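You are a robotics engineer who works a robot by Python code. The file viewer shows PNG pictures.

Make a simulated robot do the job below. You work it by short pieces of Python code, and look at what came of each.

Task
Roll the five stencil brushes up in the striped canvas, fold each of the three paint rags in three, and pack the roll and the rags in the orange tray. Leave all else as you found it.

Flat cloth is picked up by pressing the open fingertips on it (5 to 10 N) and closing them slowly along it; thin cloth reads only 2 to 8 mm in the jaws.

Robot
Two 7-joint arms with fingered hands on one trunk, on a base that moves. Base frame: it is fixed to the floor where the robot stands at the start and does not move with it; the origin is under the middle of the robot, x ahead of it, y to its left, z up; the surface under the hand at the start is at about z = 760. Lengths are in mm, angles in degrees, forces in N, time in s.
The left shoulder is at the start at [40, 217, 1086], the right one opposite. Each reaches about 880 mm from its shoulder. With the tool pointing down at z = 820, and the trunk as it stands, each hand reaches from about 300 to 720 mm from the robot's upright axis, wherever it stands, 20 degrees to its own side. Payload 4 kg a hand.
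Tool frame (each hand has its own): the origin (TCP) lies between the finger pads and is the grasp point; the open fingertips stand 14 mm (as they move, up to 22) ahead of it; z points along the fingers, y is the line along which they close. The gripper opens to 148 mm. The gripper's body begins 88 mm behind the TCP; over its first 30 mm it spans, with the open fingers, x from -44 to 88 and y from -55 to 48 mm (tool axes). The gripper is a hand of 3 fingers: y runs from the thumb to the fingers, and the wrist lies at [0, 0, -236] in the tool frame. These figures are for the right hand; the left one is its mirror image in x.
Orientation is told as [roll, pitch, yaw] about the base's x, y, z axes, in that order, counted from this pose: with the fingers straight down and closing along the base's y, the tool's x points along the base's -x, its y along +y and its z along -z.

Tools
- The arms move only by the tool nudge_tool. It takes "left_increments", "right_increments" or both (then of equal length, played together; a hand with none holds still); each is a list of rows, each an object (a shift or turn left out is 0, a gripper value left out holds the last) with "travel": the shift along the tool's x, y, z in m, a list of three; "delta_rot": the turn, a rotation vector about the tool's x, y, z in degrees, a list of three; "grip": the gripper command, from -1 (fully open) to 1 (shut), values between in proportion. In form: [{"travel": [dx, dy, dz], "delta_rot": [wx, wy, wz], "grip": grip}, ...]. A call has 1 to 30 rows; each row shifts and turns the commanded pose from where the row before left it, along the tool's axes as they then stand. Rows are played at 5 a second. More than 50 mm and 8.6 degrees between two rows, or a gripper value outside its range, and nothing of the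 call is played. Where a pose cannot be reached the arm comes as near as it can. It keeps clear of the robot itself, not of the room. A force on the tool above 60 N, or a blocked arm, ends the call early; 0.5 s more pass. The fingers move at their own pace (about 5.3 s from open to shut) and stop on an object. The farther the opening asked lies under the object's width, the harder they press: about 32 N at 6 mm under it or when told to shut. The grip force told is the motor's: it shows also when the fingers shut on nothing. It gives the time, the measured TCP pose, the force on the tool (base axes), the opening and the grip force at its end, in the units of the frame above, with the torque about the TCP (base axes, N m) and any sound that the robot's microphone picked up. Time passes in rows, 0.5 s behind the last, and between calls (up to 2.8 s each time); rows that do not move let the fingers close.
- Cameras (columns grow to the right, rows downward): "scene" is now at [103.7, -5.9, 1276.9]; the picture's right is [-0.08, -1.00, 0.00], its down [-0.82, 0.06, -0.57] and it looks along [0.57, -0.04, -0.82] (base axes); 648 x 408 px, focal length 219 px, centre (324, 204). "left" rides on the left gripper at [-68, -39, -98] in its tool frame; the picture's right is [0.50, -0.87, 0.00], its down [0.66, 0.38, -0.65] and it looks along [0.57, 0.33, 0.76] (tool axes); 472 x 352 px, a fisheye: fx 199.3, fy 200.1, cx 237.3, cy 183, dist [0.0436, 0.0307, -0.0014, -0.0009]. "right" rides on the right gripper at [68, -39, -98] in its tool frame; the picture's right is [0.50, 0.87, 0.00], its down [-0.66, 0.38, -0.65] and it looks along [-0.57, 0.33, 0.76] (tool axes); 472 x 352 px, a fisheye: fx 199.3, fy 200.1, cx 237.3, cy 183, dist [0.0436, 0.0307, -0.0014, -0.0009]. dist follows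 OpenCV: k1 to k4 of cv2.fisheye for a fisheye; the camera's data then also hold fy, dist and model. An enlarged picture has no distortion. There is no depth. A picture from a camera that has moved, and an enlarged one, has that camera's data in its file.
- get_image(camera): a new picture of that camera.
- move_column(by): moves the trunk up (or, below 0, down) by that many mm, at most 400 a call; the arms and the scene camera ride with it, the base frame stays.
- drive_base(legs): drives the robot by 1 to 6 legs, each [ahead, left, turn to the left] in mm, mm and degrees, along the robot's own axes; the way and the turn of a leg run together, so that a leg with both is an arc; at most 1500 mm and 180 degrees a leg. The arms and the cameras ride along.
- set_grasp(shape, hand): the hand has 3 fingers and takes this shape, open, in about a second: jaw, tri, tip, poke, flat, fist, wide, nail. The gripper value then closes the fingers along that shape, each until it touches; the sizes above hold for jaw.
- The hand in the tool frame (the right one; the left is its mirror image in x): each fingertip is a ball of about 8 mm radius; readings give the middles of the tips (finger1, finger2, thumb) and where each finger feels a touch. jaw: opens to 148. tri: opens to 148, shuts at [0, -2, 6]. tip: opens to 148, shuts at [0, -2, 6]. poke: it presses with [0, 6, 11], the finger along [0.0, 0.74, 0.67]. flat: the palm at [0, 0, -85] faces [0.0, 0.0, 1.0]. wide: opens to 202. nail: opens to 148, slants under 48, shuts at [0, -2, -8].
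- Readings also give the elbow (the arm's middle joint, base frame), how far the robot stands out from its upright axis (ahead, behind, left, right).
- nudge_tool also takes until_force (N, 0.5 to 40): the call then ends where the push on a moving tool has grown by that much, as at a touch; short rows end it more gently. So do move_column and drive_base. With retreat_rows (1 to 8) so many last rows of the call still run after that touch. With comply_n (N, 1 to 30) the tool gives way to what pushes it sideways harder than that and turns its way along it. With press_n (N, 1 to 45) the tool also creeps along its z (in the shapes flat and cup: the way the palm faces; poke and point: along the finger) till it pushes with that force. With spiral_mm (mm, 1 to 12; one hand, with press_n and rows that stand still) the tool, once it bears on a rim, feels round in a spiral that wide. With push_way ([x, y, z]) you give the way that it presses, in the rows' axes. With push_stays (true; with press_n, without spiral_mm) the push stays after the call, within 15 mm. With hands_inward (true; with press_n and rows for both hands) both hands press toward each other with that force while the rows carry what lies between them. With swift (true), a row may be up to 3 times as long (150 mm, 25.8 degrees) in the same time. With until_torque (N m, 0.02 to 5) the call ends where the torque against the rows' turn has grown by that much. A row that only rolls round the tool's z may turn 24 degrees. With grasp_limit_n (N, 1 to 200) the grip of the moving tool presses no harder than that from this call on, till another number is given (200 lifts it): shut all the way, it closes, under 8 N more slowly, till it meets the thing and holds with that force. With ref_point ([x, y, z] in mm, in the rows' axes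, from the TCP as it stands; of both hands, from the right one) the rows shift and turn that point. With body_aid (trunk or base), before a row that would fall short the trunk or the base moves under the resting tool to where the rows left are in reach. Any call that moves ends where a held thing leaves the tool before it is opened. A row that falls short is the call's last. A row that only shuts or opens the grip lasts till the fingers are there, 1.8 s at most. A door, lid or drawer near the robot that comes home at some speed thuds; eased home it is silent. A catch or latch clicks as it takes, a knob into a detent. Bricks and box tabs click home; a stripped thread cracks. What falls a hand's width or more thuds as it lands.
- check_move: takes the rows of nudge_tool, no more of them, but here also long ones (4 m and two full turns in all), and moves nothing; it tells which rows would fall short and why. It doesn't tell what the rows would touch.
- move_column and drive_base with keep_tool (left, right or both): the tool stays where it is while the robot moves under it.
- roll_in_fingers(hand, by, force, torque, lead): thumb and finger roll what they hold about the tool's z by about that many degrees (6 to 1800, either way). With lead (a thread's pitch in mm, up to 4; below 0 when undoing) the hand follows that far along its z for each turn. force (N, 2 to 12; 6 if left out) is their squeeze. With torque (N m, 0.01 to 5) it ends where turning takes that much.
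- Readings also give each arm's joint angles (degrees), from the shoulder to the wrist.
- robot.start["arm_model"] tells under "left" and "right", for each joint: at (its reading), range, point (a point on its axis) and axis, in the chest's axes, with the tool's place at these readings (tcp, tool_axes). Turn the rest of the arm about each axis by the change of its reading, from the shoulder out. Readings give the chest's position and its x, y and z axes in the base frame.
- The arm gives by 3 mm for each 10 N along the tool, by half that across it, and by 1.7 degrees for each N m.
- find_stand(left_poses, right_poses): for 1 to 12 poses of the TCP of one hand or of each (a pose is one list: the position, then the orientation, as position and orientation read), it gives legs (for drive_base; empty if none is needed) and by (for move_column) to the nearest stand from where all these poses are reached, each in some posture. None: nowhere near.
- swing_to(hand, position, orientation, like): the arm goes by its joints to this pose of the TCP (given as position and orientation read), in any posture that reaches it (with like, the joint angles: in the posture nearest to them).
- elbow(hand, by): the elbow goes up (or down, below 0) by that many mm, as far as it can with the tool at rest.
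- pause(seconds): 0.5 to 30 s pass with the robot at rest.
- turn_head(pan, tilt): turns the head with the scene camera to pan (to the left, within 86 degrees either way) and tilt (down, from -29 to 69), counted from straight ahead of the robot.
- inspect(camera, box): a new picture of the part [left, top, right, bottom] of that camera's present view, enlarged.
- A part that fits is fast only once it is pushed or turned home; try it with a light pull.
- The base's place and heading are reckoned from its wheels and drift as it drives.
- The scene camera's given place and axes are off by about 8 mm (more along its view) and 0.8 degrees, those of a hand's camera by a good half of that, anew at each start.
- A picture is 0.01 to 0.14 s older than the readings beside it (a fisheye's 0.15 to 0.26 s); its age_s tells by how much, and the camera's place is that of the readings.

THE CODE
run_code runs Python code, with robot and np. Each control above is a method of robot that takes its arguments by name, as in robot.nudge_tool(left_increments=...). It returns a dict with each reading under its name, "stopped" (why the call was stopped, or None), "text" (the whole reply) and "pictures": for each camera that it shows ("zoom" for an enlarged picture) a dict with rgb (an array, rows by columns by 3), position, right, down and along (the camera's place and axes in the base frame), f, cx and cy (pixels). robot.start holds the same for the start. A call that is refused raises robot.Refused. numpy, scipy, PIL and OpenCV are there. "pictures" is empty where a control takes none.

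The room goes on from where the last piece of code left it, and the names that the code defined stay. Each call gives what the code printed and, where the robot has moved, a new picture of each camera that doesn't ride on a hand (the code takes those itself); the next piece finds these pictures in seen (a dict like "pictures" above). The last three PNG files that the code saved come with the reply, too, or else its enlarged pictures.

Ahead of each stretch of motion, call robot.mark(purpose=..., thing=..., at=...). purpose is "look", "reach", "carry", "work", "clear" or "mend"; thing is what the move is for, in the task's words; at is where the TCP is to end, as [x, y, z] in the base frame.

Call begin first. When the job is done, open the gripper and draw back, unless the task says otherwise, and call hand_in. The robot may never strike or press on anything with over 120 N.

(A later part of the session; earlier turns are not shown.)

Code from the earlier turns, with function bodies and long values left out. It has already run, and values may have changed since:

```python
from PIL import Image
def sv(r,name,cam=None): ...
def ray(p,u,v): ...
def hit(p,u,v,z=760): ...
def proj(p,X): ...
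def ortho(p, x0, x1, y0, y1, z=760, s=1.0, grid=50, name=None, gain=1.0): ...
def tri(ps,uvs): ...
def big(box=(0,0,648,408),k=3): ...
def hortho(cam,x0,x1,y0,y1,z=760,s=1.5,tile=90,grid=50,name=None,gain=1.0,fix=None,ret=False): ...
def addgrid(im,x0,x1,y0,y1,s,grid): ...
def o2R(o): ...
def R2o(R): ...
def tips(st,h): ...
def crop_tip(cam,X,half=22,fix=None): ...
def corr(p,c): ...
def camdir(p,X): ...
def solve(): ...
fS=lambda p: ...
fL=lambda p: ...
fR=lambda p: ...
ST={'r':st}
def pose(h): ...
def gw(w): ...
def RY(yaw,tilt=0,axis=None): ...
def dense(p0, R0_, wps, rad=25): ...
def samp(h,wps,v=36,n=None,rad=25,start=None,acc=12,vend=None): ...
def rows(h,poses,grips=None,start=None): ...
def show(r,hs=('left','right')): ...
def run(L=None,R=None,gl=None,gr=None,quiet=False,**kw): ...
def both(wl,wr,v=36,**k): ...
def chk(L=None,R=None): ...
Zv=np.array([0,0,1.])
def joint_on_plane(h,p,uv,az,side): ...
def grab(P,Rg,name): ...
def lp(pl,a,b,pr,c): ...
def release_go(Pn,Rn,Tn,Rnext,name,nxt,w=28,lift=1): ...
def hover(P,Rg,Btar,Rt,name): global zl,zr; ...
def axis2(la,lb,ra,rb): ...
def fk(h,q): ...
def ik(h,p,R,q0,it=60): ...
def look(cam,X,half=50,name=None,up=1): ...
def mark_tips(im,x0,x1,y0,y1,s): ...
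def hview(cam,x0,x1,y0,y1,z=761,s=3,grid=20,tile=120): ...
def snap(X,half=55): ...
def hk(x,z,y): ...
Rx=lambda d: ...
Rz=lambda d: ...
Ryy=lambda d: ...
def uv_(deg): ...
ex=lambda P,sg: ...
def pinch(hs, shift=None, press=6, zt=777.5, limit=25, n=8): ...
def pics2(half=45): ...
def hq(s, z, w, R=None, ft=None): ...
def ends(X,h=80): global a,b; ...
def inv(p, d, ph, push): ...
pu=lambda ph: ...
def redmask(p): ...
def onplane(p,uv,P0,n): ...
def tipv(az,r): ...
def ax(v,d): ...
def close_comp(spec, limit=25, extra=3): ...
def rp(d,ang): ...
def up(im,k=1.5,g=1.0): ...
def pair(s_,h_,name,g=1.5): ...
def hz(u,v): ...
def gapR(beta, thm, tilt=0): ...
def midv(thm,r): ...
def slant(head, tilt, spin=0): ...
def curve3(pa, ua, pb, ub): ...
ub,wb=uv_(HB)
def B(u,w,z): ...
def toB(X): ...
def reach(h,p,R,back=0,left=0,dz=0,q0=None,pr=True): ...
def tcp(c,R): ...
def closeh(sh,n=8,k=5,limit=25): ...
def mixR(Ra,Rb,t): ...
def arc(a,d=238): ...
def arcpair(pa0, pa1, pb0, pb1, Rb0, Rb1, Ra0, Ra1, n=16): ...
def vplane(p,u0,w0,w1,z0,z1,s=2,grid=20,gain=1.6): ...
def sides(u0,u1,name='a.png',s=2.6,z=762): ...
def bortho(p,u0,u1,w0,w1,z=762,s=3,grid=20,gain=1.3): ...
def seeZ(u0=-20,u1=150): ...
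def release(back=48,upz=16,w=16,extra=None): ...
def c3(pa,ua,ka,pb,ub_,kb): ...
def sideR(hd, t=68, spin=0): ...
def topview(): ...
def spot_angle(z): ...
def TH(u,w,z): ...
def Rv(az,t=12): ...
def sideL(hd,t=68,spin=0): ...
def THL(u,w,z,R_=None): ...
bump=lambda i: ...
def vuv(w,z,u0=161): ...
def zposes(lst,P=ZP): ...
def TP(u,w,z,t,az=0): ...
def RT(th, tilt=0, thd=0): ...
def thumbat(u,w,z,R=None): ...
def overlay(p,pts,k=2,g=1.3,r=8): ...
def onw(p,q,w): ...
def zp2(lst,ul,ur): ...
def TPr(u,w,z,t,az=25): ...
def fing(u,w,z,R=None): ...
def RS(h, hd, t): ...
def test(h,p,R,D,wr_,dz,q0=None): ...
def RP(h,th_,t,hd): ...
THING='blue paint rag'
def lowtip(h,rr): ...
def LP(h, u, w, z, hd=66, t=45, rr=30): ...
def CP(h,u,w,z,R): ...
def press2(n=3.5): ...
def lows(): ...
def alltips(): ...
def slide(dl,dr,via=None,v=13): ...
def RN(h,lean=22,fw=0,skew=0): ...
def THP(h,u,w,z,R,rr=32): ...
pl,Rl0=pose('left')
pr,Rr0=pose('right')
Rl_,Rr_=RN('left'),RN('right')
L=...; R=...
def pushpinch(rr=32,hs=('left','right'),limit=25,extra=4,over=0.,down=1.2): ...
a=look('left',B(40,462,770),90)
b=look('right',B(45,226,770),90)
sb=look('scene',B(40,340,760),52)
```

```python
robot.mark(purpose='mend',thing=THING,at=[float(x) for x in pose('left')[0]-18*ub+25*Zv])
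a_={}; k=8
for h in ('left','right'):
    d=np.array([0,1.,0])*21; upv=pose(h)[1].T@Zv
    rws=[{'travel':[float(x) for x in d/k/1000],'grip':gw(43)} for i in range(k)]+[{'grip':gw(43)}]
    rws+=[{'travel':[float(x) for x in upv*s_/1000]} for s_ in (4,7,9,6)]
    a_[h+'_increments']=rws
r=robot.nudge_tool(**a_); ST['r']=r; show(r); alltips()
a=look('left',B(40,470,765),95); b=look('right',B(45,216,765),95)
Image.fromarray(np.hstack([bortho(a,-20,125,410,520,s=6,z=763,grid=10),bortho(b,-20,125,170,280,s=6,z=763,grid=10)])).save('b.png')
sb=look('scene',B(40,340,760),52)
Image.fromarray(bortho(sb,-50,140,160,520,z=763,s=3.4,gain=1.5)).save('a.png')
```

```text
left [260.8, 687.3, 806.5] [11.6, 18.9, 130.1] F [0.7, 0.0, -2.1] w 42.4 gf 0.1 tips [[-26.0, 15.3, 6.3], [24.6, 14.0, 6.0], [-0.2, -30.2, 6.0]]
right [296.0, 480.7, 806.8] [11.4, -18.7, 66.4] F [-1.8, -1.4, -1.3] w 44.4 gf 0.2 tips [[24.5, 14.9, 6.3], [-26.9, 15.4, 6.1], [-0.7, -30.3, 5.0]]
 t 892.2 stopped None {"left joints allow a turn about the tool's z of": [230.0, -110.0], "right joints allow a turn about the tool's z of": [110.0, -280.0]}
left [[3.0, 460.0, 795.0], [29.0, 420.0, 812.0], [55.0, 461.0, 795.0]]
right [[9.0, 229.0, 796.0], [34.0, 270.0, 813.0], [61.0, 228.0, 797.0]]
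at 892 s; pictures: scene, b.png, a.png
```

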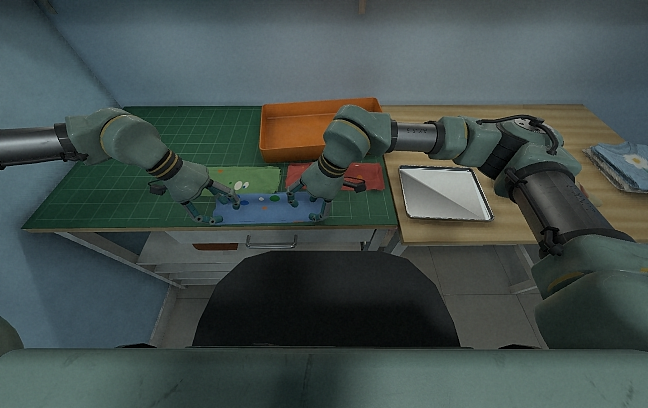

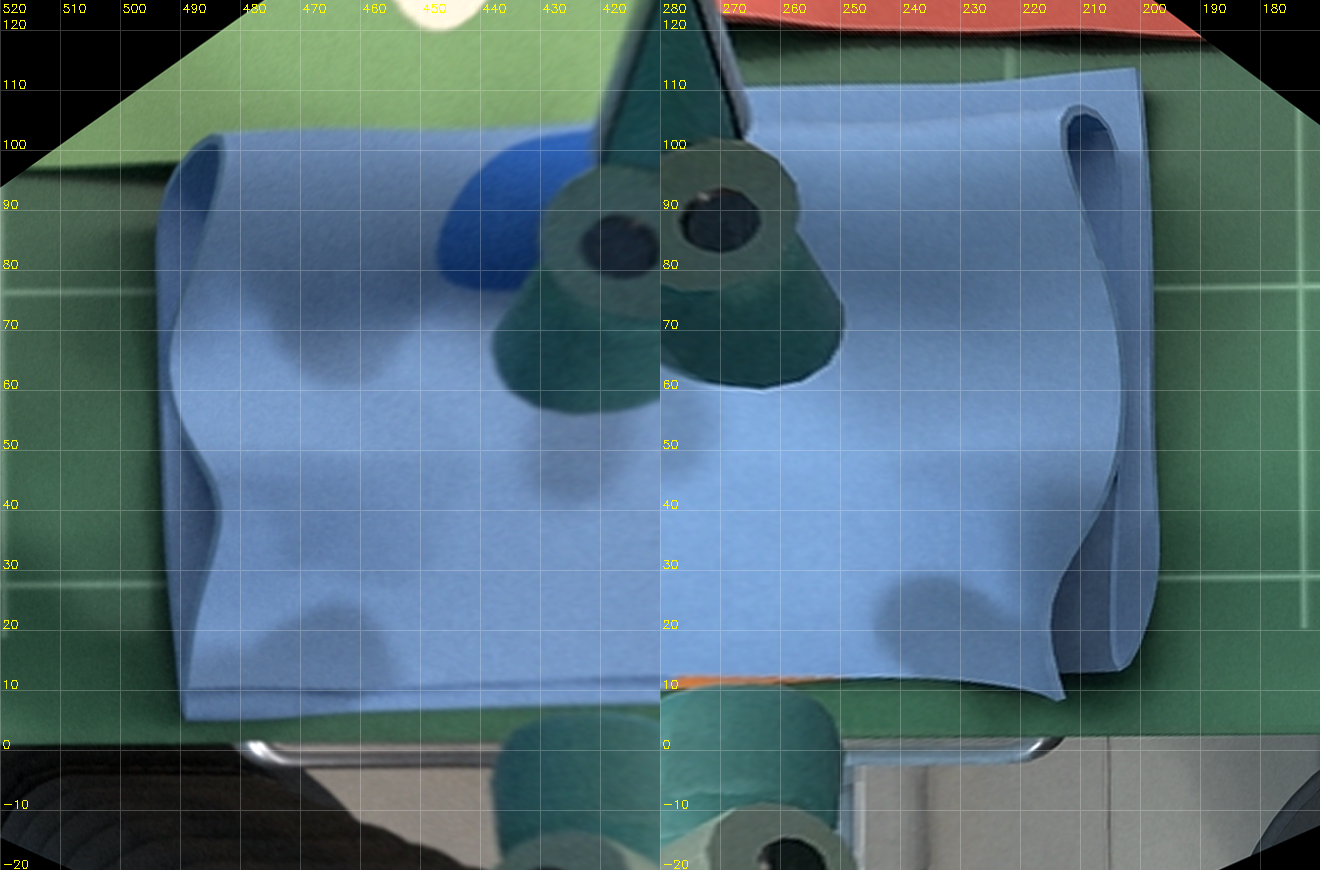

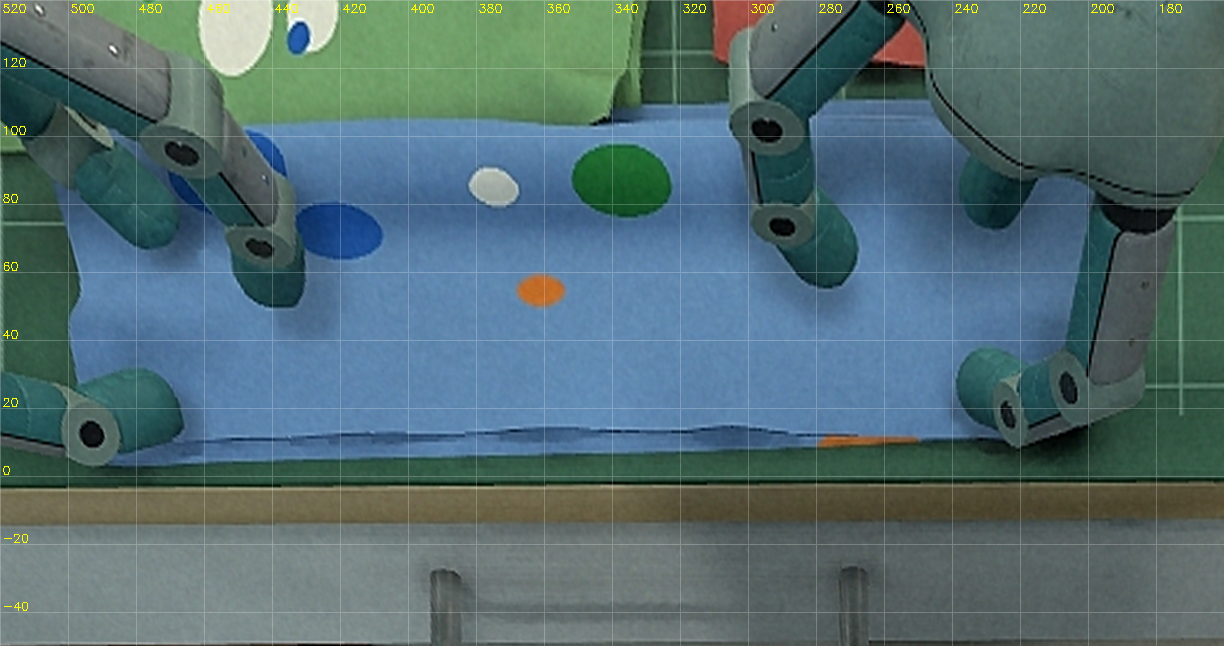

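```python
def RE(fw=22,skew=0): return RT(skew,fw,skew)
def PUP(h,u,w,z,R,rr=32): return (B(u,w,z)-R@lowtip(h,rr),R)   # by the pushing (outer) fingertip
Re=RE(21)
robot.mark(purpose='reach',thing=THING,at=[float(x) for x in PUP('left',25,504,769.5,Re)[0]])
L,R=both([PUP('left',25,504,792,Re),PUP('left',25,504,780,Re)],[PUP('right',31,187,792,Re),PUP('right',31,187,780,Re)],v=20,acc=6,rad=8); print(len(L))
t=chk(L,R)
if 'every row' in t:
    r=run(L,R,gl=gw(48),gr=gw(48)); alltips()
    a=look('left',B(30,480,765),80); b=look('right',B(30,210,765),80)
    Image.fromarray(np.hstack([up(a['rgb'],1.4,1.3),up(b['rgb'],1.4,1.2)])).save('b.png')
```

```text
16
every row is in reach
left fingertips at the last pose, as now bent (base frame): [[250.0, 740.0, 780.0], [258.0, 690.0, 781.0], [295.0, 721.0, 796.0]]
right fingertips at the last pose, as now bent (base frame): [[301.0, 432.0, 780.0], [294.0, 482.0, 780.0], [339.0, 462.0, 796.0]]
left [265.2, 715.9, 791.2] [-20.8, -0.2, 98.6] F [0.0, -0.6, -1.5] w 47.6 gf 0.1 tips [[-27.2, 15.2, 6.1], [28.1, 16.1, 6.2], [-0.1, -32.1, 5.8]]
right [309.4, 458.3, 791.7] [-21.0, -0.3, 98.6] F [-0.5, -1.4, 0.8] w 48.4 gf 0.0 tips [[28.1, 16.5, 5.3], [-27.6, 15.6, 5.9], [-0.2, -32.6, 5.7]]
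 t 895.9 stopped None {"left joints allow a turn about the tool's z of": [250.0, -140.0], "right joints allow a turn about the tool's z of": [100.0, -210.0]}
left [[26.0, 504.0, 780.0], [25.0, 448.0, 780.0], [70.0, 477.0, 797.0]]
right [[31.0, 187.0, 781.0], [32.0, 243.0, 781.0], [77.0, 215.0, 798.0]]
at 896 s; pictures: scene, b.png
```

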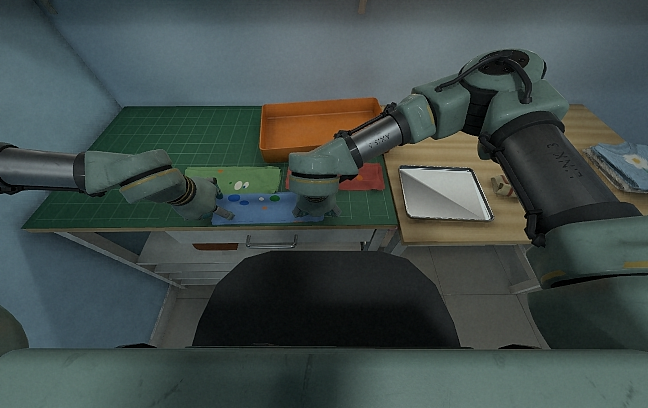

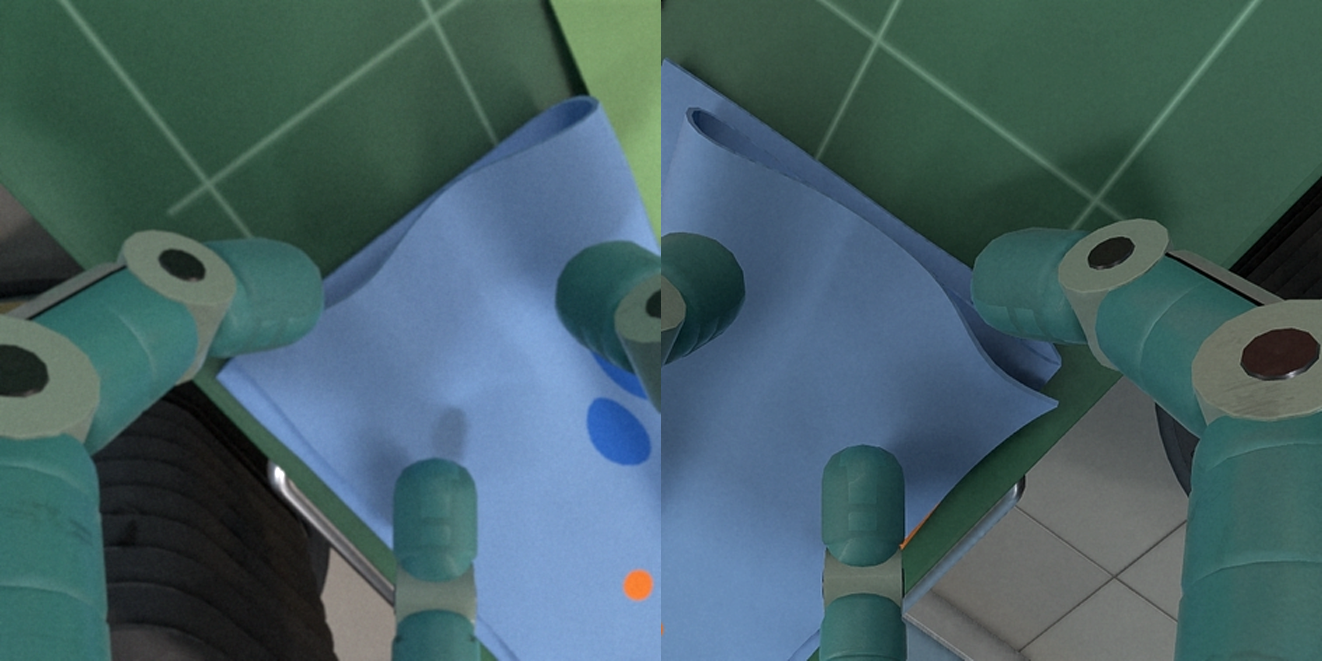

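```python
def endpinch(rr=32,hs=('left','right'),limit=25,extra=4,down=0.):
    a={}; k=int(np.ceil((rr-9)/2.8))
    for h in hs:
        az=30 if h=='left' else 150
        d=np.array([np.cos(np.radians(az)),np.sin(np.radians(az)),0])*(rr-9); dn=pose(h)[1].T@(-down*Zv)
        a[h+'_increments']=[{'travel':[float(x) for x in (d/k+(dn if i==0 else 0))/1000] if i<k else [0,0,0],'grip':1} for i in range(k+extra)]
    r=robot.nudge_tool(**a,grasp_limit_n=limit); ST['r']=r; show(r,list(hs)); alltips(); return r
def lower_to(zt=768.6):
    P={}
    for h in ('left','right'):
        p,R0_=pose(h); dz=tips(ST['r'],h)[:2,2].mean()-zt
        P[h]=[(p-Zv*dz*f,R0_) for f in (.3,.6,.8,.93,1,1)]
    r=run(P['left'],P['right']); alltips(); return r
F0=(np.array(ST['r']['left_contact_force']),np.array(ST['r']['right_contact_force']))
r=lower_to(768.4); print(np.array(r['left_contact_force'])-F0[0],np.array(r['right_contact_force'])-F0[1],{k:v for k,v in r.items() if 'touch' in k})
a=look('left',B(30,490,765),50); b=look('right',B(30,200,765),50)
Image.fromarray(np.hstack([up(a['rgb'],1.4,1.3),up(b['rgb'],1.4,1.2)])).save('b.png')
```

```text
left [264.7, 715.4, 782.3] [-21.1, 0.1, 98.6] F [-1.8, -1.3, 4.2] w 48.4 gf 0.0 tips [[-27.2, 15.2, 6.1], [27.8, 15.6, 5.4], [-0.1, -32.1, 5.8]]
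right [308.6, 458.5, 781.2] [-21.0, -0.5, 98.7] F [-0.7, -2.7, 6.7] w 48.8 gf 0.0 tips [[28.1, 16.5, 5.3], [-27.6, 14.7, 5.4], [-0.2, -32.6, 5.7]]
 t 897.7 stopped None {'left_touch': [[-23.2, 19.9, 14.7], None, None], 'right_touch': [[25.5, 18.8, 15.2], None, None], "left joints allow a turn about the tool's z of": [250.0, -140.0], "right joints allow a turn about the tool's z of": [100.0, -300.0]}
left [[25.0, 503.0, 771.0], [25.0, 448.0, 772.0], [69.0, 476.0, 788.0]]
right [[30.0, 187.0, 770.0], [31.0, 243.0, 771.0], [76.0, 216.0, 788.0]]
[-1.8 -0.7  5.7] [-0.2 -1.3  5.9] {'left_touch': [[-23.2, 19.9, 14.7], None, None], 'right_touch': [[25.5, 18.8, 15.2], None, None]}
at 898 s; pictures: scene, b.png
```

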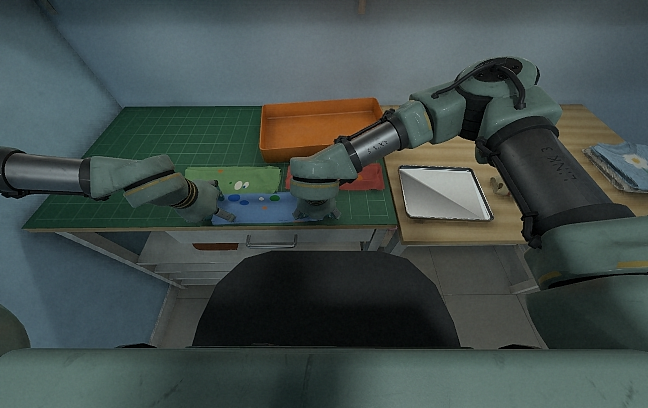

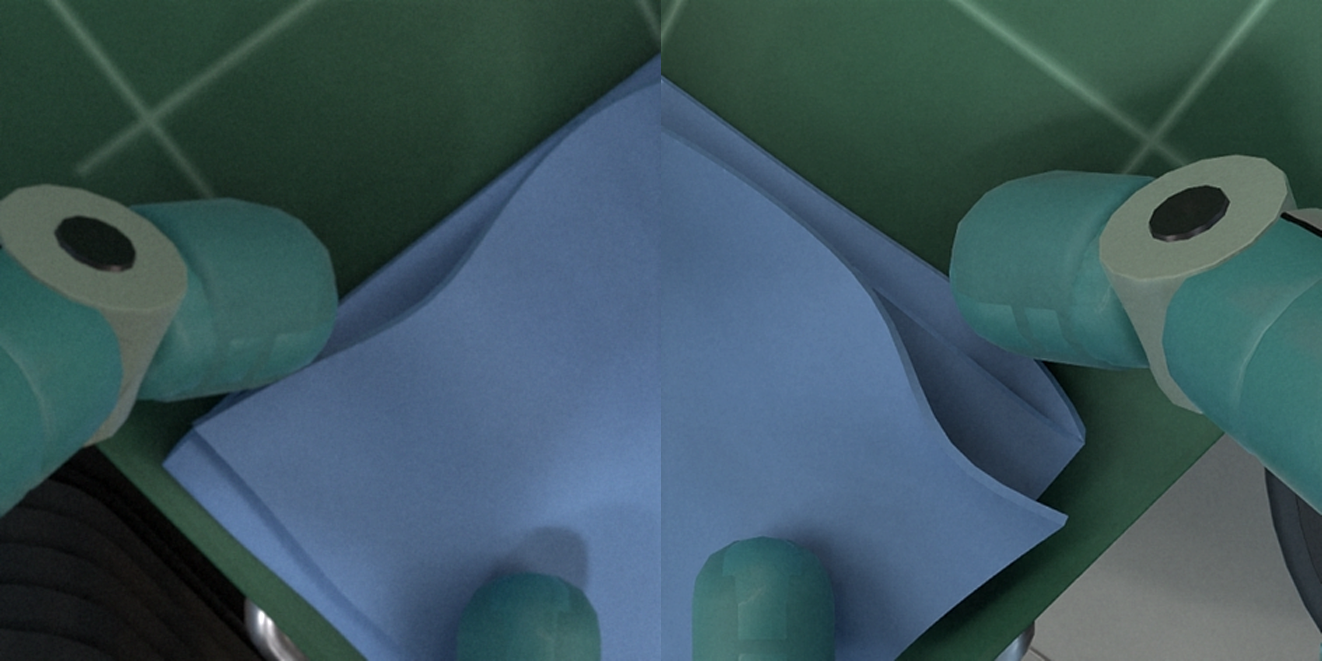

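```python
r=endpinch(down=0.6)
a=look('left',B(30,465,768),65); b=look('right',B(30,225,768),65)
Image.fromarray(np.hstack([up(a['rgb'],1.5,1.4),up(b['rgb'],1.5,1.3)])).save('b.png')
sb=look('scene',B(40,340,760),52)
Image.fromarray(up(sb['rgb'],2,1.5)).save('a.png')
```

```text
left [258.8, 695.7, 778.3] [-21.5, -0.1, 98.8] F [-0.2, 1.3, 5.5] w 0.0 gf 24.6 tips [[-10.8, 4.7, 5.7], [9.8, 5.1, 5.7], [-0.2, -4.7, 6.2]]
right [296.1, 475.0, 777.6] [-21.2, -0.2, 98.5] F [1.0, -3.9, 8.5] w 0.0 gf 25.1 tips [[8.9, 2.6, 7.0], [-6.2, 6.8, 5.2], [0.2, -6.6, 7.0]]
 t 900.4 stopped None {'left_mean force': [-0.86, 2.31, 6.86], 'right_mean force': [0.11, -4.78, 9.78], "left joints allow a turn about the tool's z of": [250.0, -130.0], "right joints allow a turn about the tool's z of": [100.0, -190.0]}
left [[26.0, 468.0, 771.0], [26.0, 448.0, 771.0], [35.0, 458.0, 774.0]]
right [[34.0, 225.0, 770.0], [29.0, 240.0, 770.0], [42.0, 233.0, 773.0]]
at 901 s; pictures: scene, b.png, a.png
```

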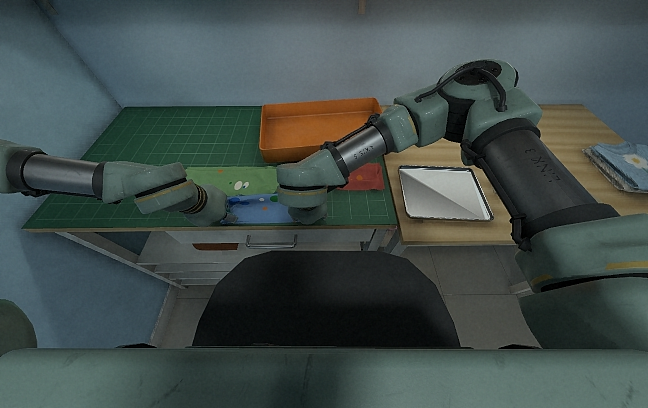

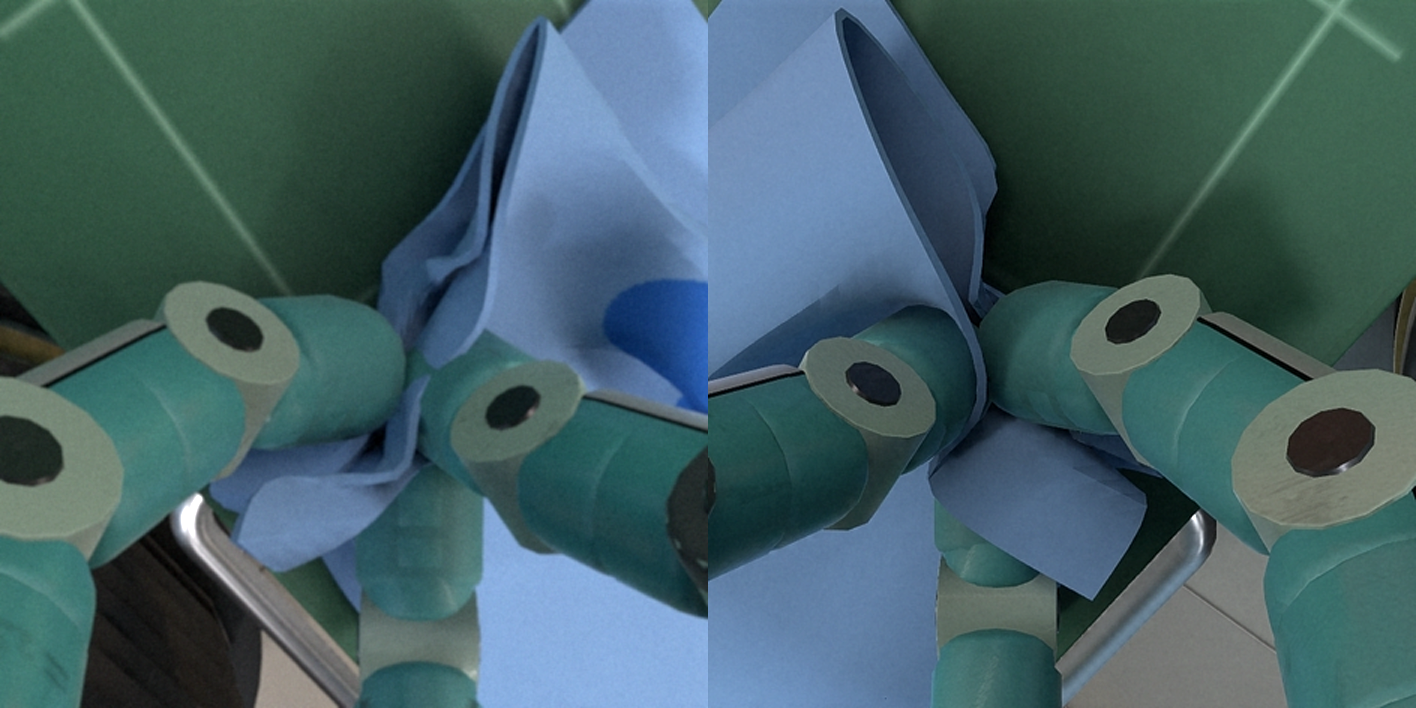

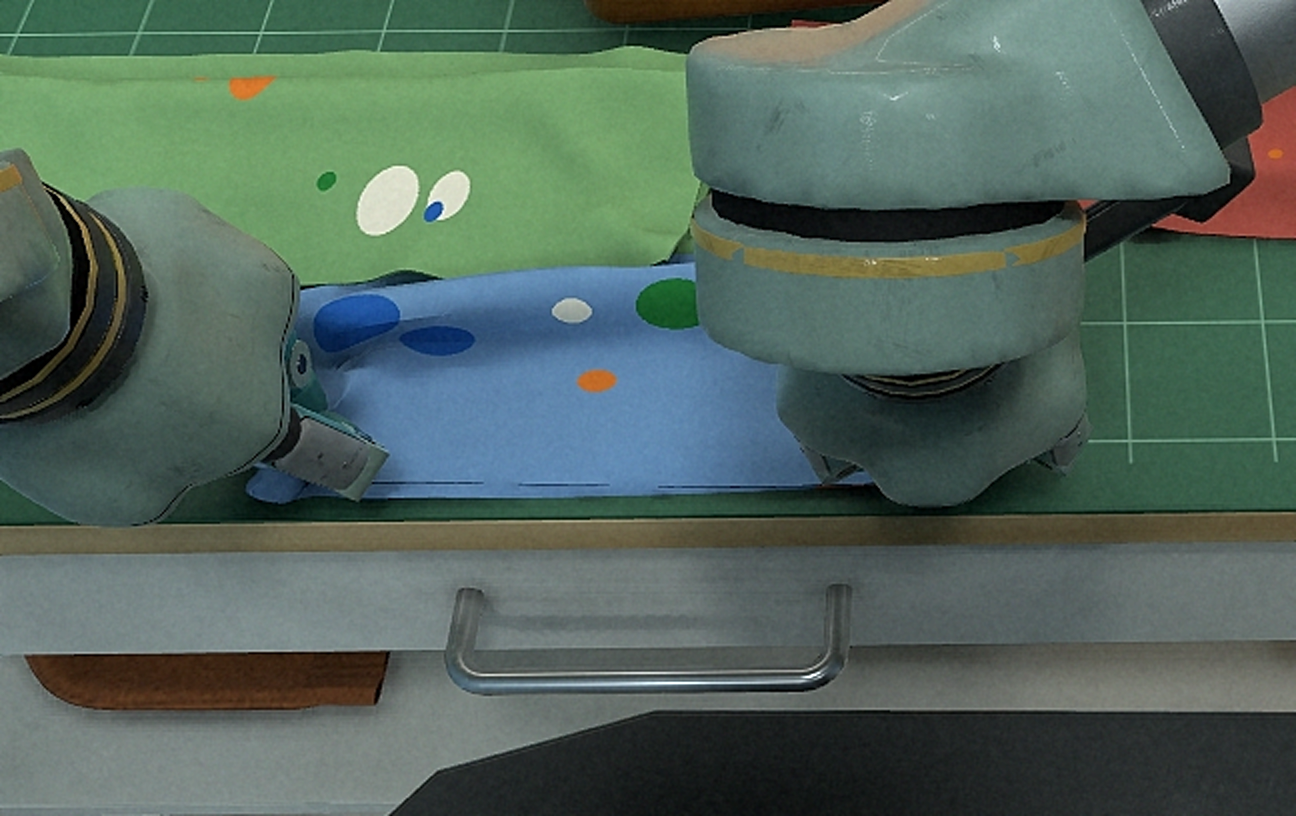

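```python
robot.mark(purpose='carry',thing=THING,at=[float(x) for x in B(350,310,785)])
pl,Rl0=pose('left'); pr,Rr0=pose('right')
L,R=both([(pl+42*Zv+4*ub-2*wb,Rl0)],[(pr+42*Zv+2*ub+2*wb,Rr0)],v=8,acc=3)
r=run(L,R); alltips()
a=look('left',B(40,460,795),85); b=look('right',B(40,230,795),85)
Image.fromarray(np.hstack([up(a['rgb'],1.5,1.4),up(b['rgb'],1.5,1.3)])).save('b.png')
sb=look('scene',B(40,340,780),52)
Image.fromarray(up(sb['rgb'],2,1.5)).save('a.png')
```

```text
left [262.0, 694.1, 816.9] [-21.2, -0.1, 98.7] F [-0.6, -0.9, -1.5] w 0.0 gf 24.9 tips [[-11.5, 4.6, 4.9], [10.0, 6.0, 4.9], [-0.2, -4.7, 6.2]]
right [297.5, 478.0, 815.9] [-21.0, -0.3, 98.6] F [-0.8, -1.0, 0.3] w 0.0 gf 24.9 tips [[8.9, 2.6, 7.0], [-4.9, 5.8, 3.6], [0.2, -6.6, 7.0]]
 t 902.5 stopped None {"left joints allow a turn about the tool's z of": [250.0, -140.0], "right joints allow a turn about the tool's z of": [110.0, -240.0]}
left [[29.0, 467.0, 811.0], [28.0, 445.0, 810.0], [38.0, 456.0, 813.0]]
right [[35.0, 228.0, 808.0], [31.0, 241.0, 810.0], [44.0, 236.0, 812.0]]
at 903 s; pictures: scene, b.png, a.png
```

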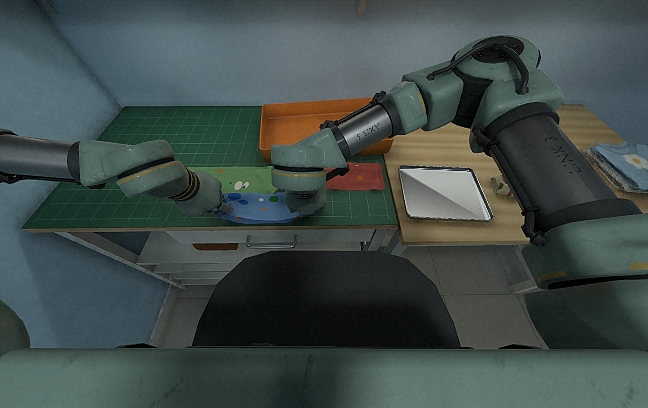

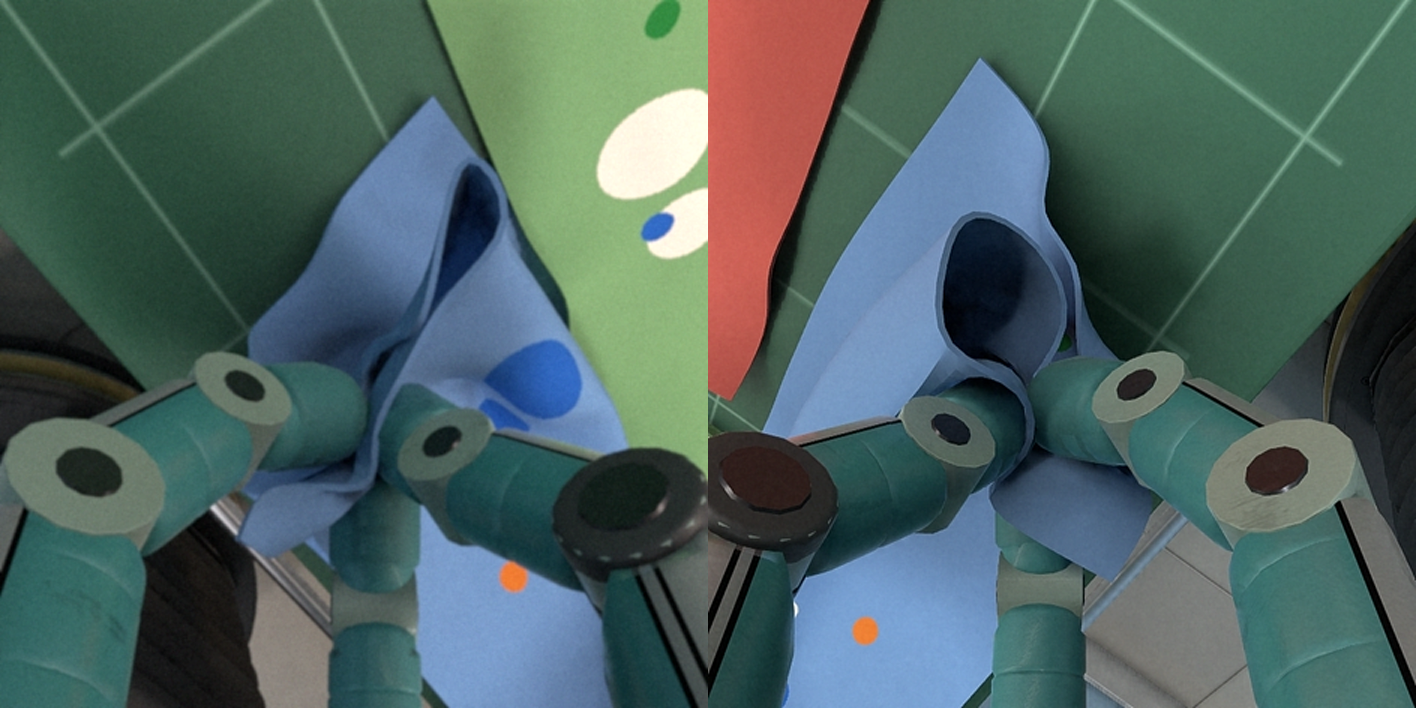

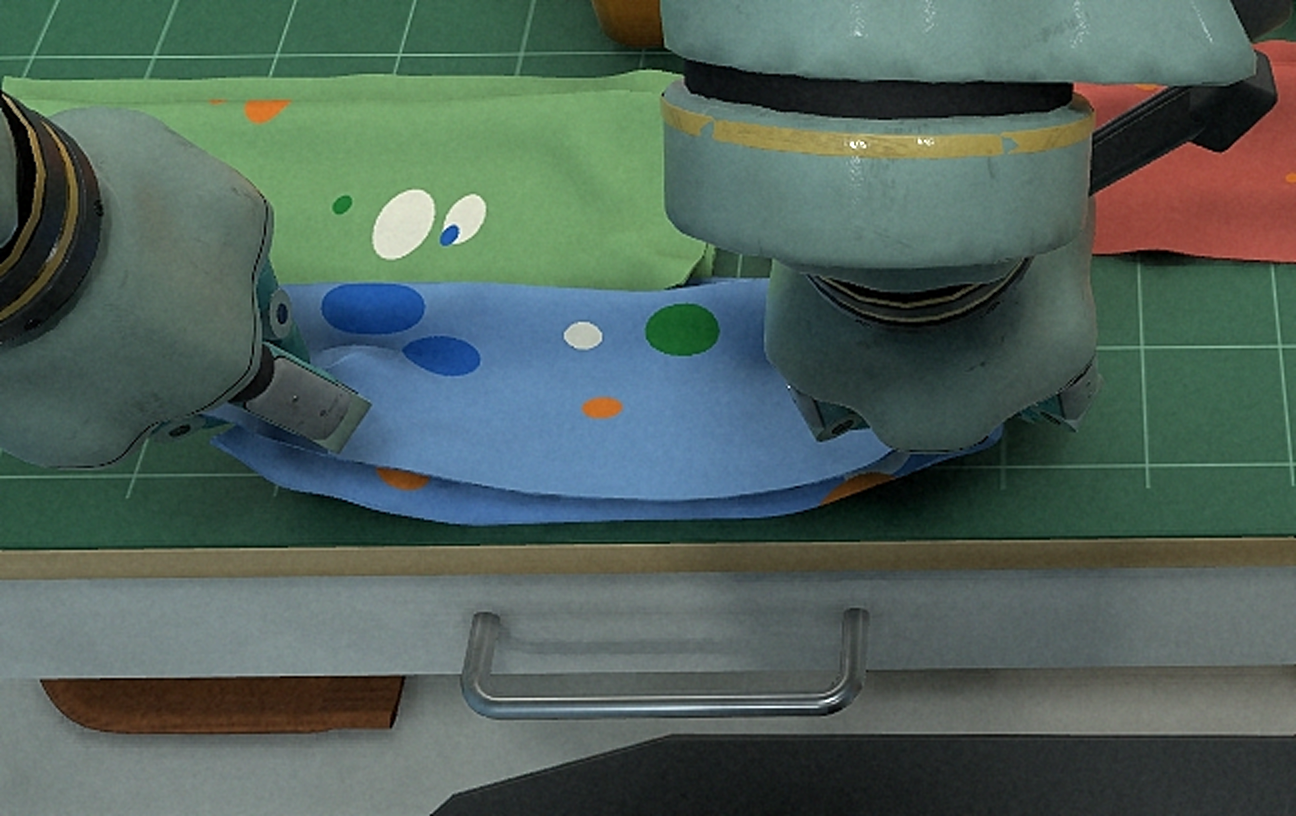

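```python
def HP(u,wc,z,t,half=116,skew=0,hd=0):
    # both hands by their pinch centres; skew turns the line between them (right hand farther)
    out=[]
    for h,sg in (('left',1),('right',-1)):
        R=RT(skew,t,skew-sg*hd); s_=np.radians(skew)
        out.append((B(u-sg*half*np.sin(s_),wc+sg*half*np.cos(s_),z)-6*R[:,2],R))
    return out
def HPs(lst): 
    P=[HP(*x) for x in lst]; return [p[0] for p in P],[p[1] for p in P]
wl,wr=HPs([(55,344,870,22,115,0),(90,320,925,25,116,0),(175,235,945,30,116,2)])
L,R=both(wl,wr,v=16,acc=4,rad=40); print(len(L))
if 'every row' in chk(L,R):
    r=run(L,R); alltips()
    a=look('left',B(180,335,905),95); b=look('right',B(180,135,905),95)
    Image.fromarray(np.hstack([up(a['rgb'],1.5,1.4),up(b['rgb'],1.5,1.3)])).save('b.png')
    sb=look('scene',B(180,235,890),55)
    Image.fromarray(up(sb['rgb'],2,1.5)).save('a.png')
```

```text
21
every row is in reach
left fingertips at the last pose, as now bent (base frame): [[409.0, 620.0, 943.0], [412.0, 599.0, 943.0], [420.0, 611.0, 947.0]]
right fingertips at the last pose, as now bent (base frame): [[456.0, 374.0, 943.0], [450.0, 387.0, 944.0], [463.0, 384.0, 948.0]]
left [412.3, 610.3, 950.2] [-29.8, 0.3, 99.9] F [-1.1, -1.5, -2.5] w 0.0 gf 25.1 tips [[-11.5, 4.6, 4.9], [9.0, 5.9, 5.1], [-0.2, -4.7, 6.2]]
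right [453.9, 382.9, 950.4] [-29.8, 0.4, 100.2] F [0.0, -0.4, 0.9] w 0.0 gf 25.1 tips [[8.9, 2.6, 7.0], [-4.9, 5.8, 3.6], [0.2, -6.6, 7.0]]
 t 907.8 stopped None {"left joints allow a turn about the tool's z of": [250.0, -140.0], "right joints allow a turn about the tool's z of": [140.0, -250.0]}
left [[166.0, 362.0, 944.0], [166.0, 342.0, 943.0], [175.0, 351.0, 947.0]]
right [[178.0, 111.0, 943.0], [173.0, 124.0, 944.0], [185.0, 120.0, 948.0]]
at 909 s; pictures: scene, b.png, a.png
```

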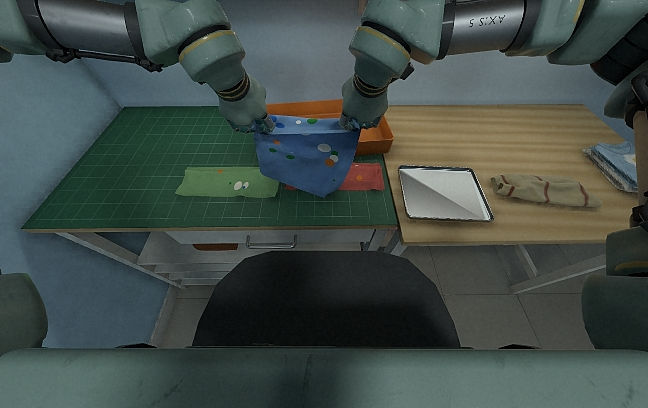

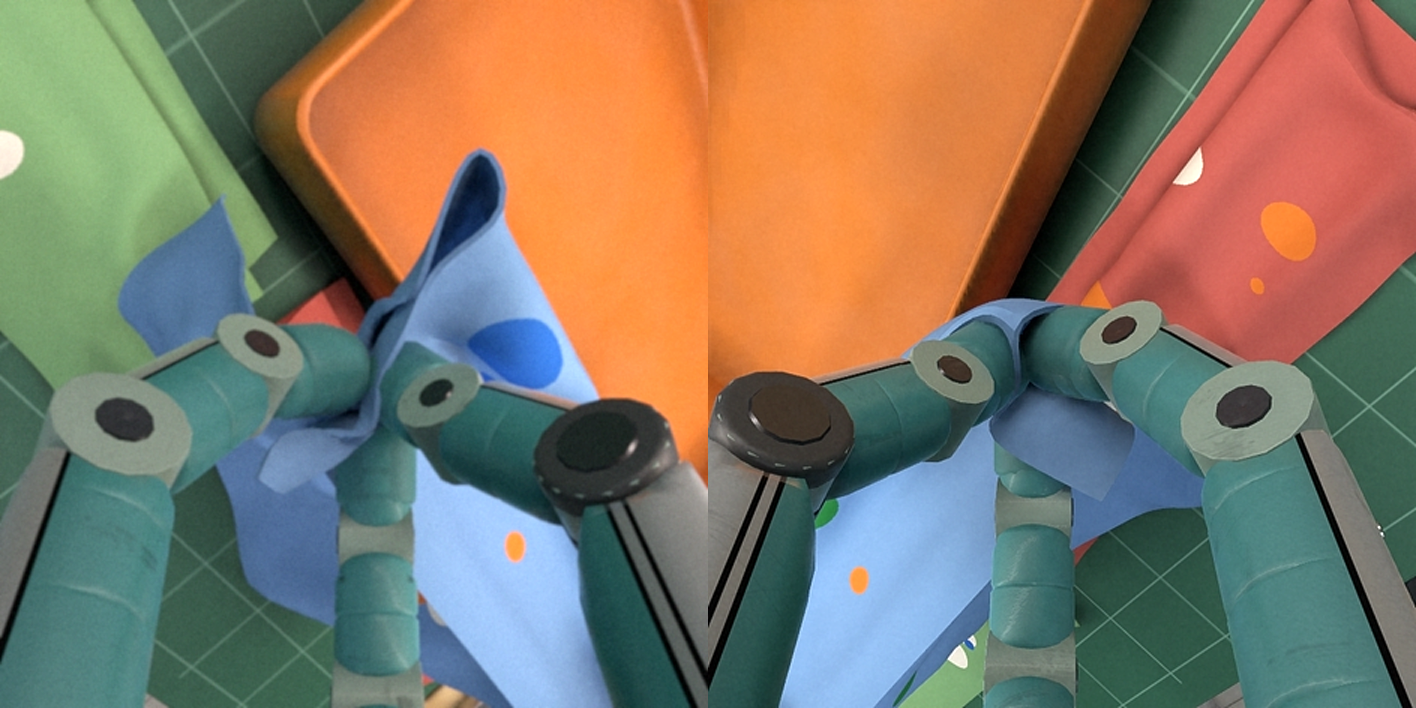

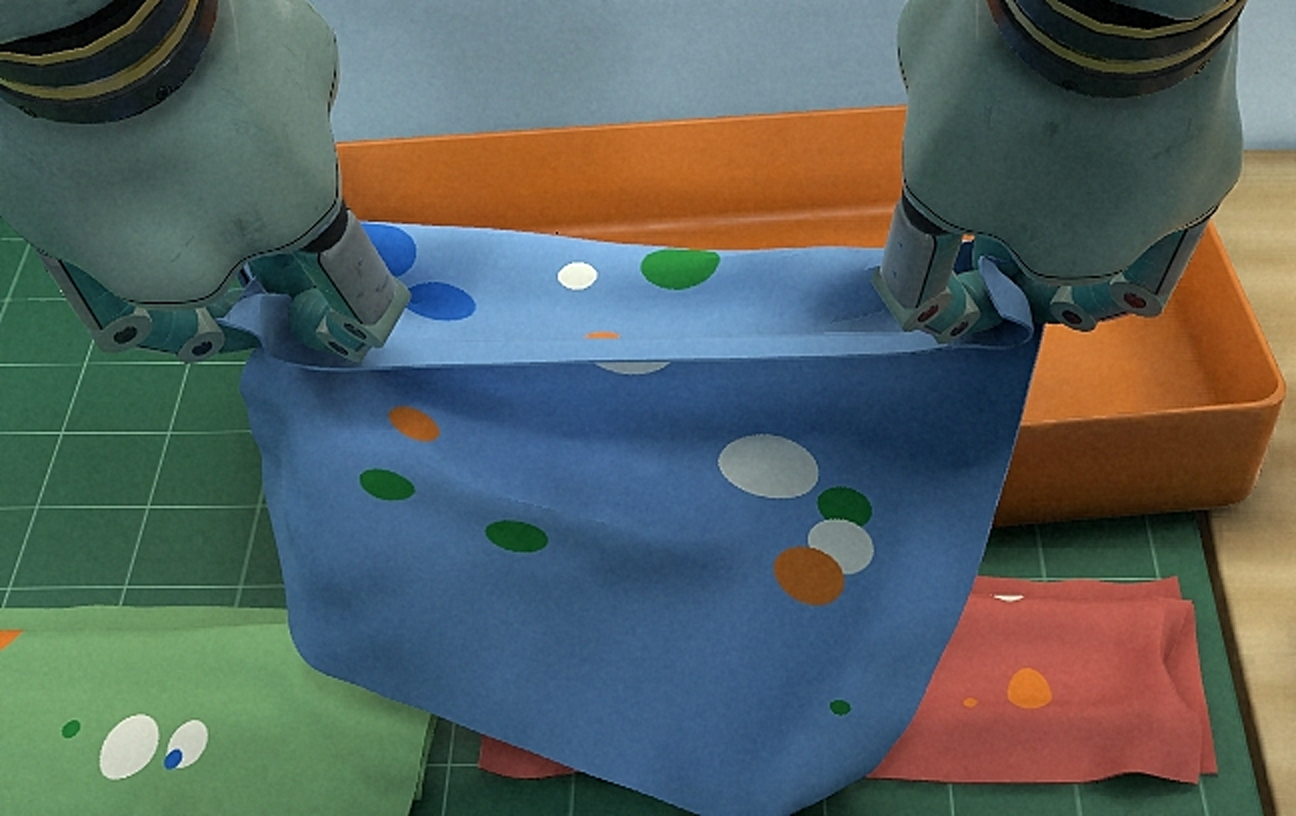

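```python
sb=look('scene',B(130,235,800),62)
Image.fromarray(up(sb['rgb'],2,1.5)).save('a.png')
a=look('left',pose('left')[0],45); b=look('right',pose('right')[0],45)
Image.fromarray(np.hstack([up(a['rgb'],1.5,1.4),up(b['rgb'],1.5,1.3)])).save('b.png')
s1=look('scene',pose('left')[0],16); s2=look('scene',pose('right')[0],16)
Image.fromarray(np.vstack([up(s1['rgb'],1.5,1.7),up(s2['rgb'],1.5,1.7)])).save('c.png')
```

```text
at 909 s; pictures: a.png, b.png, c.png
```

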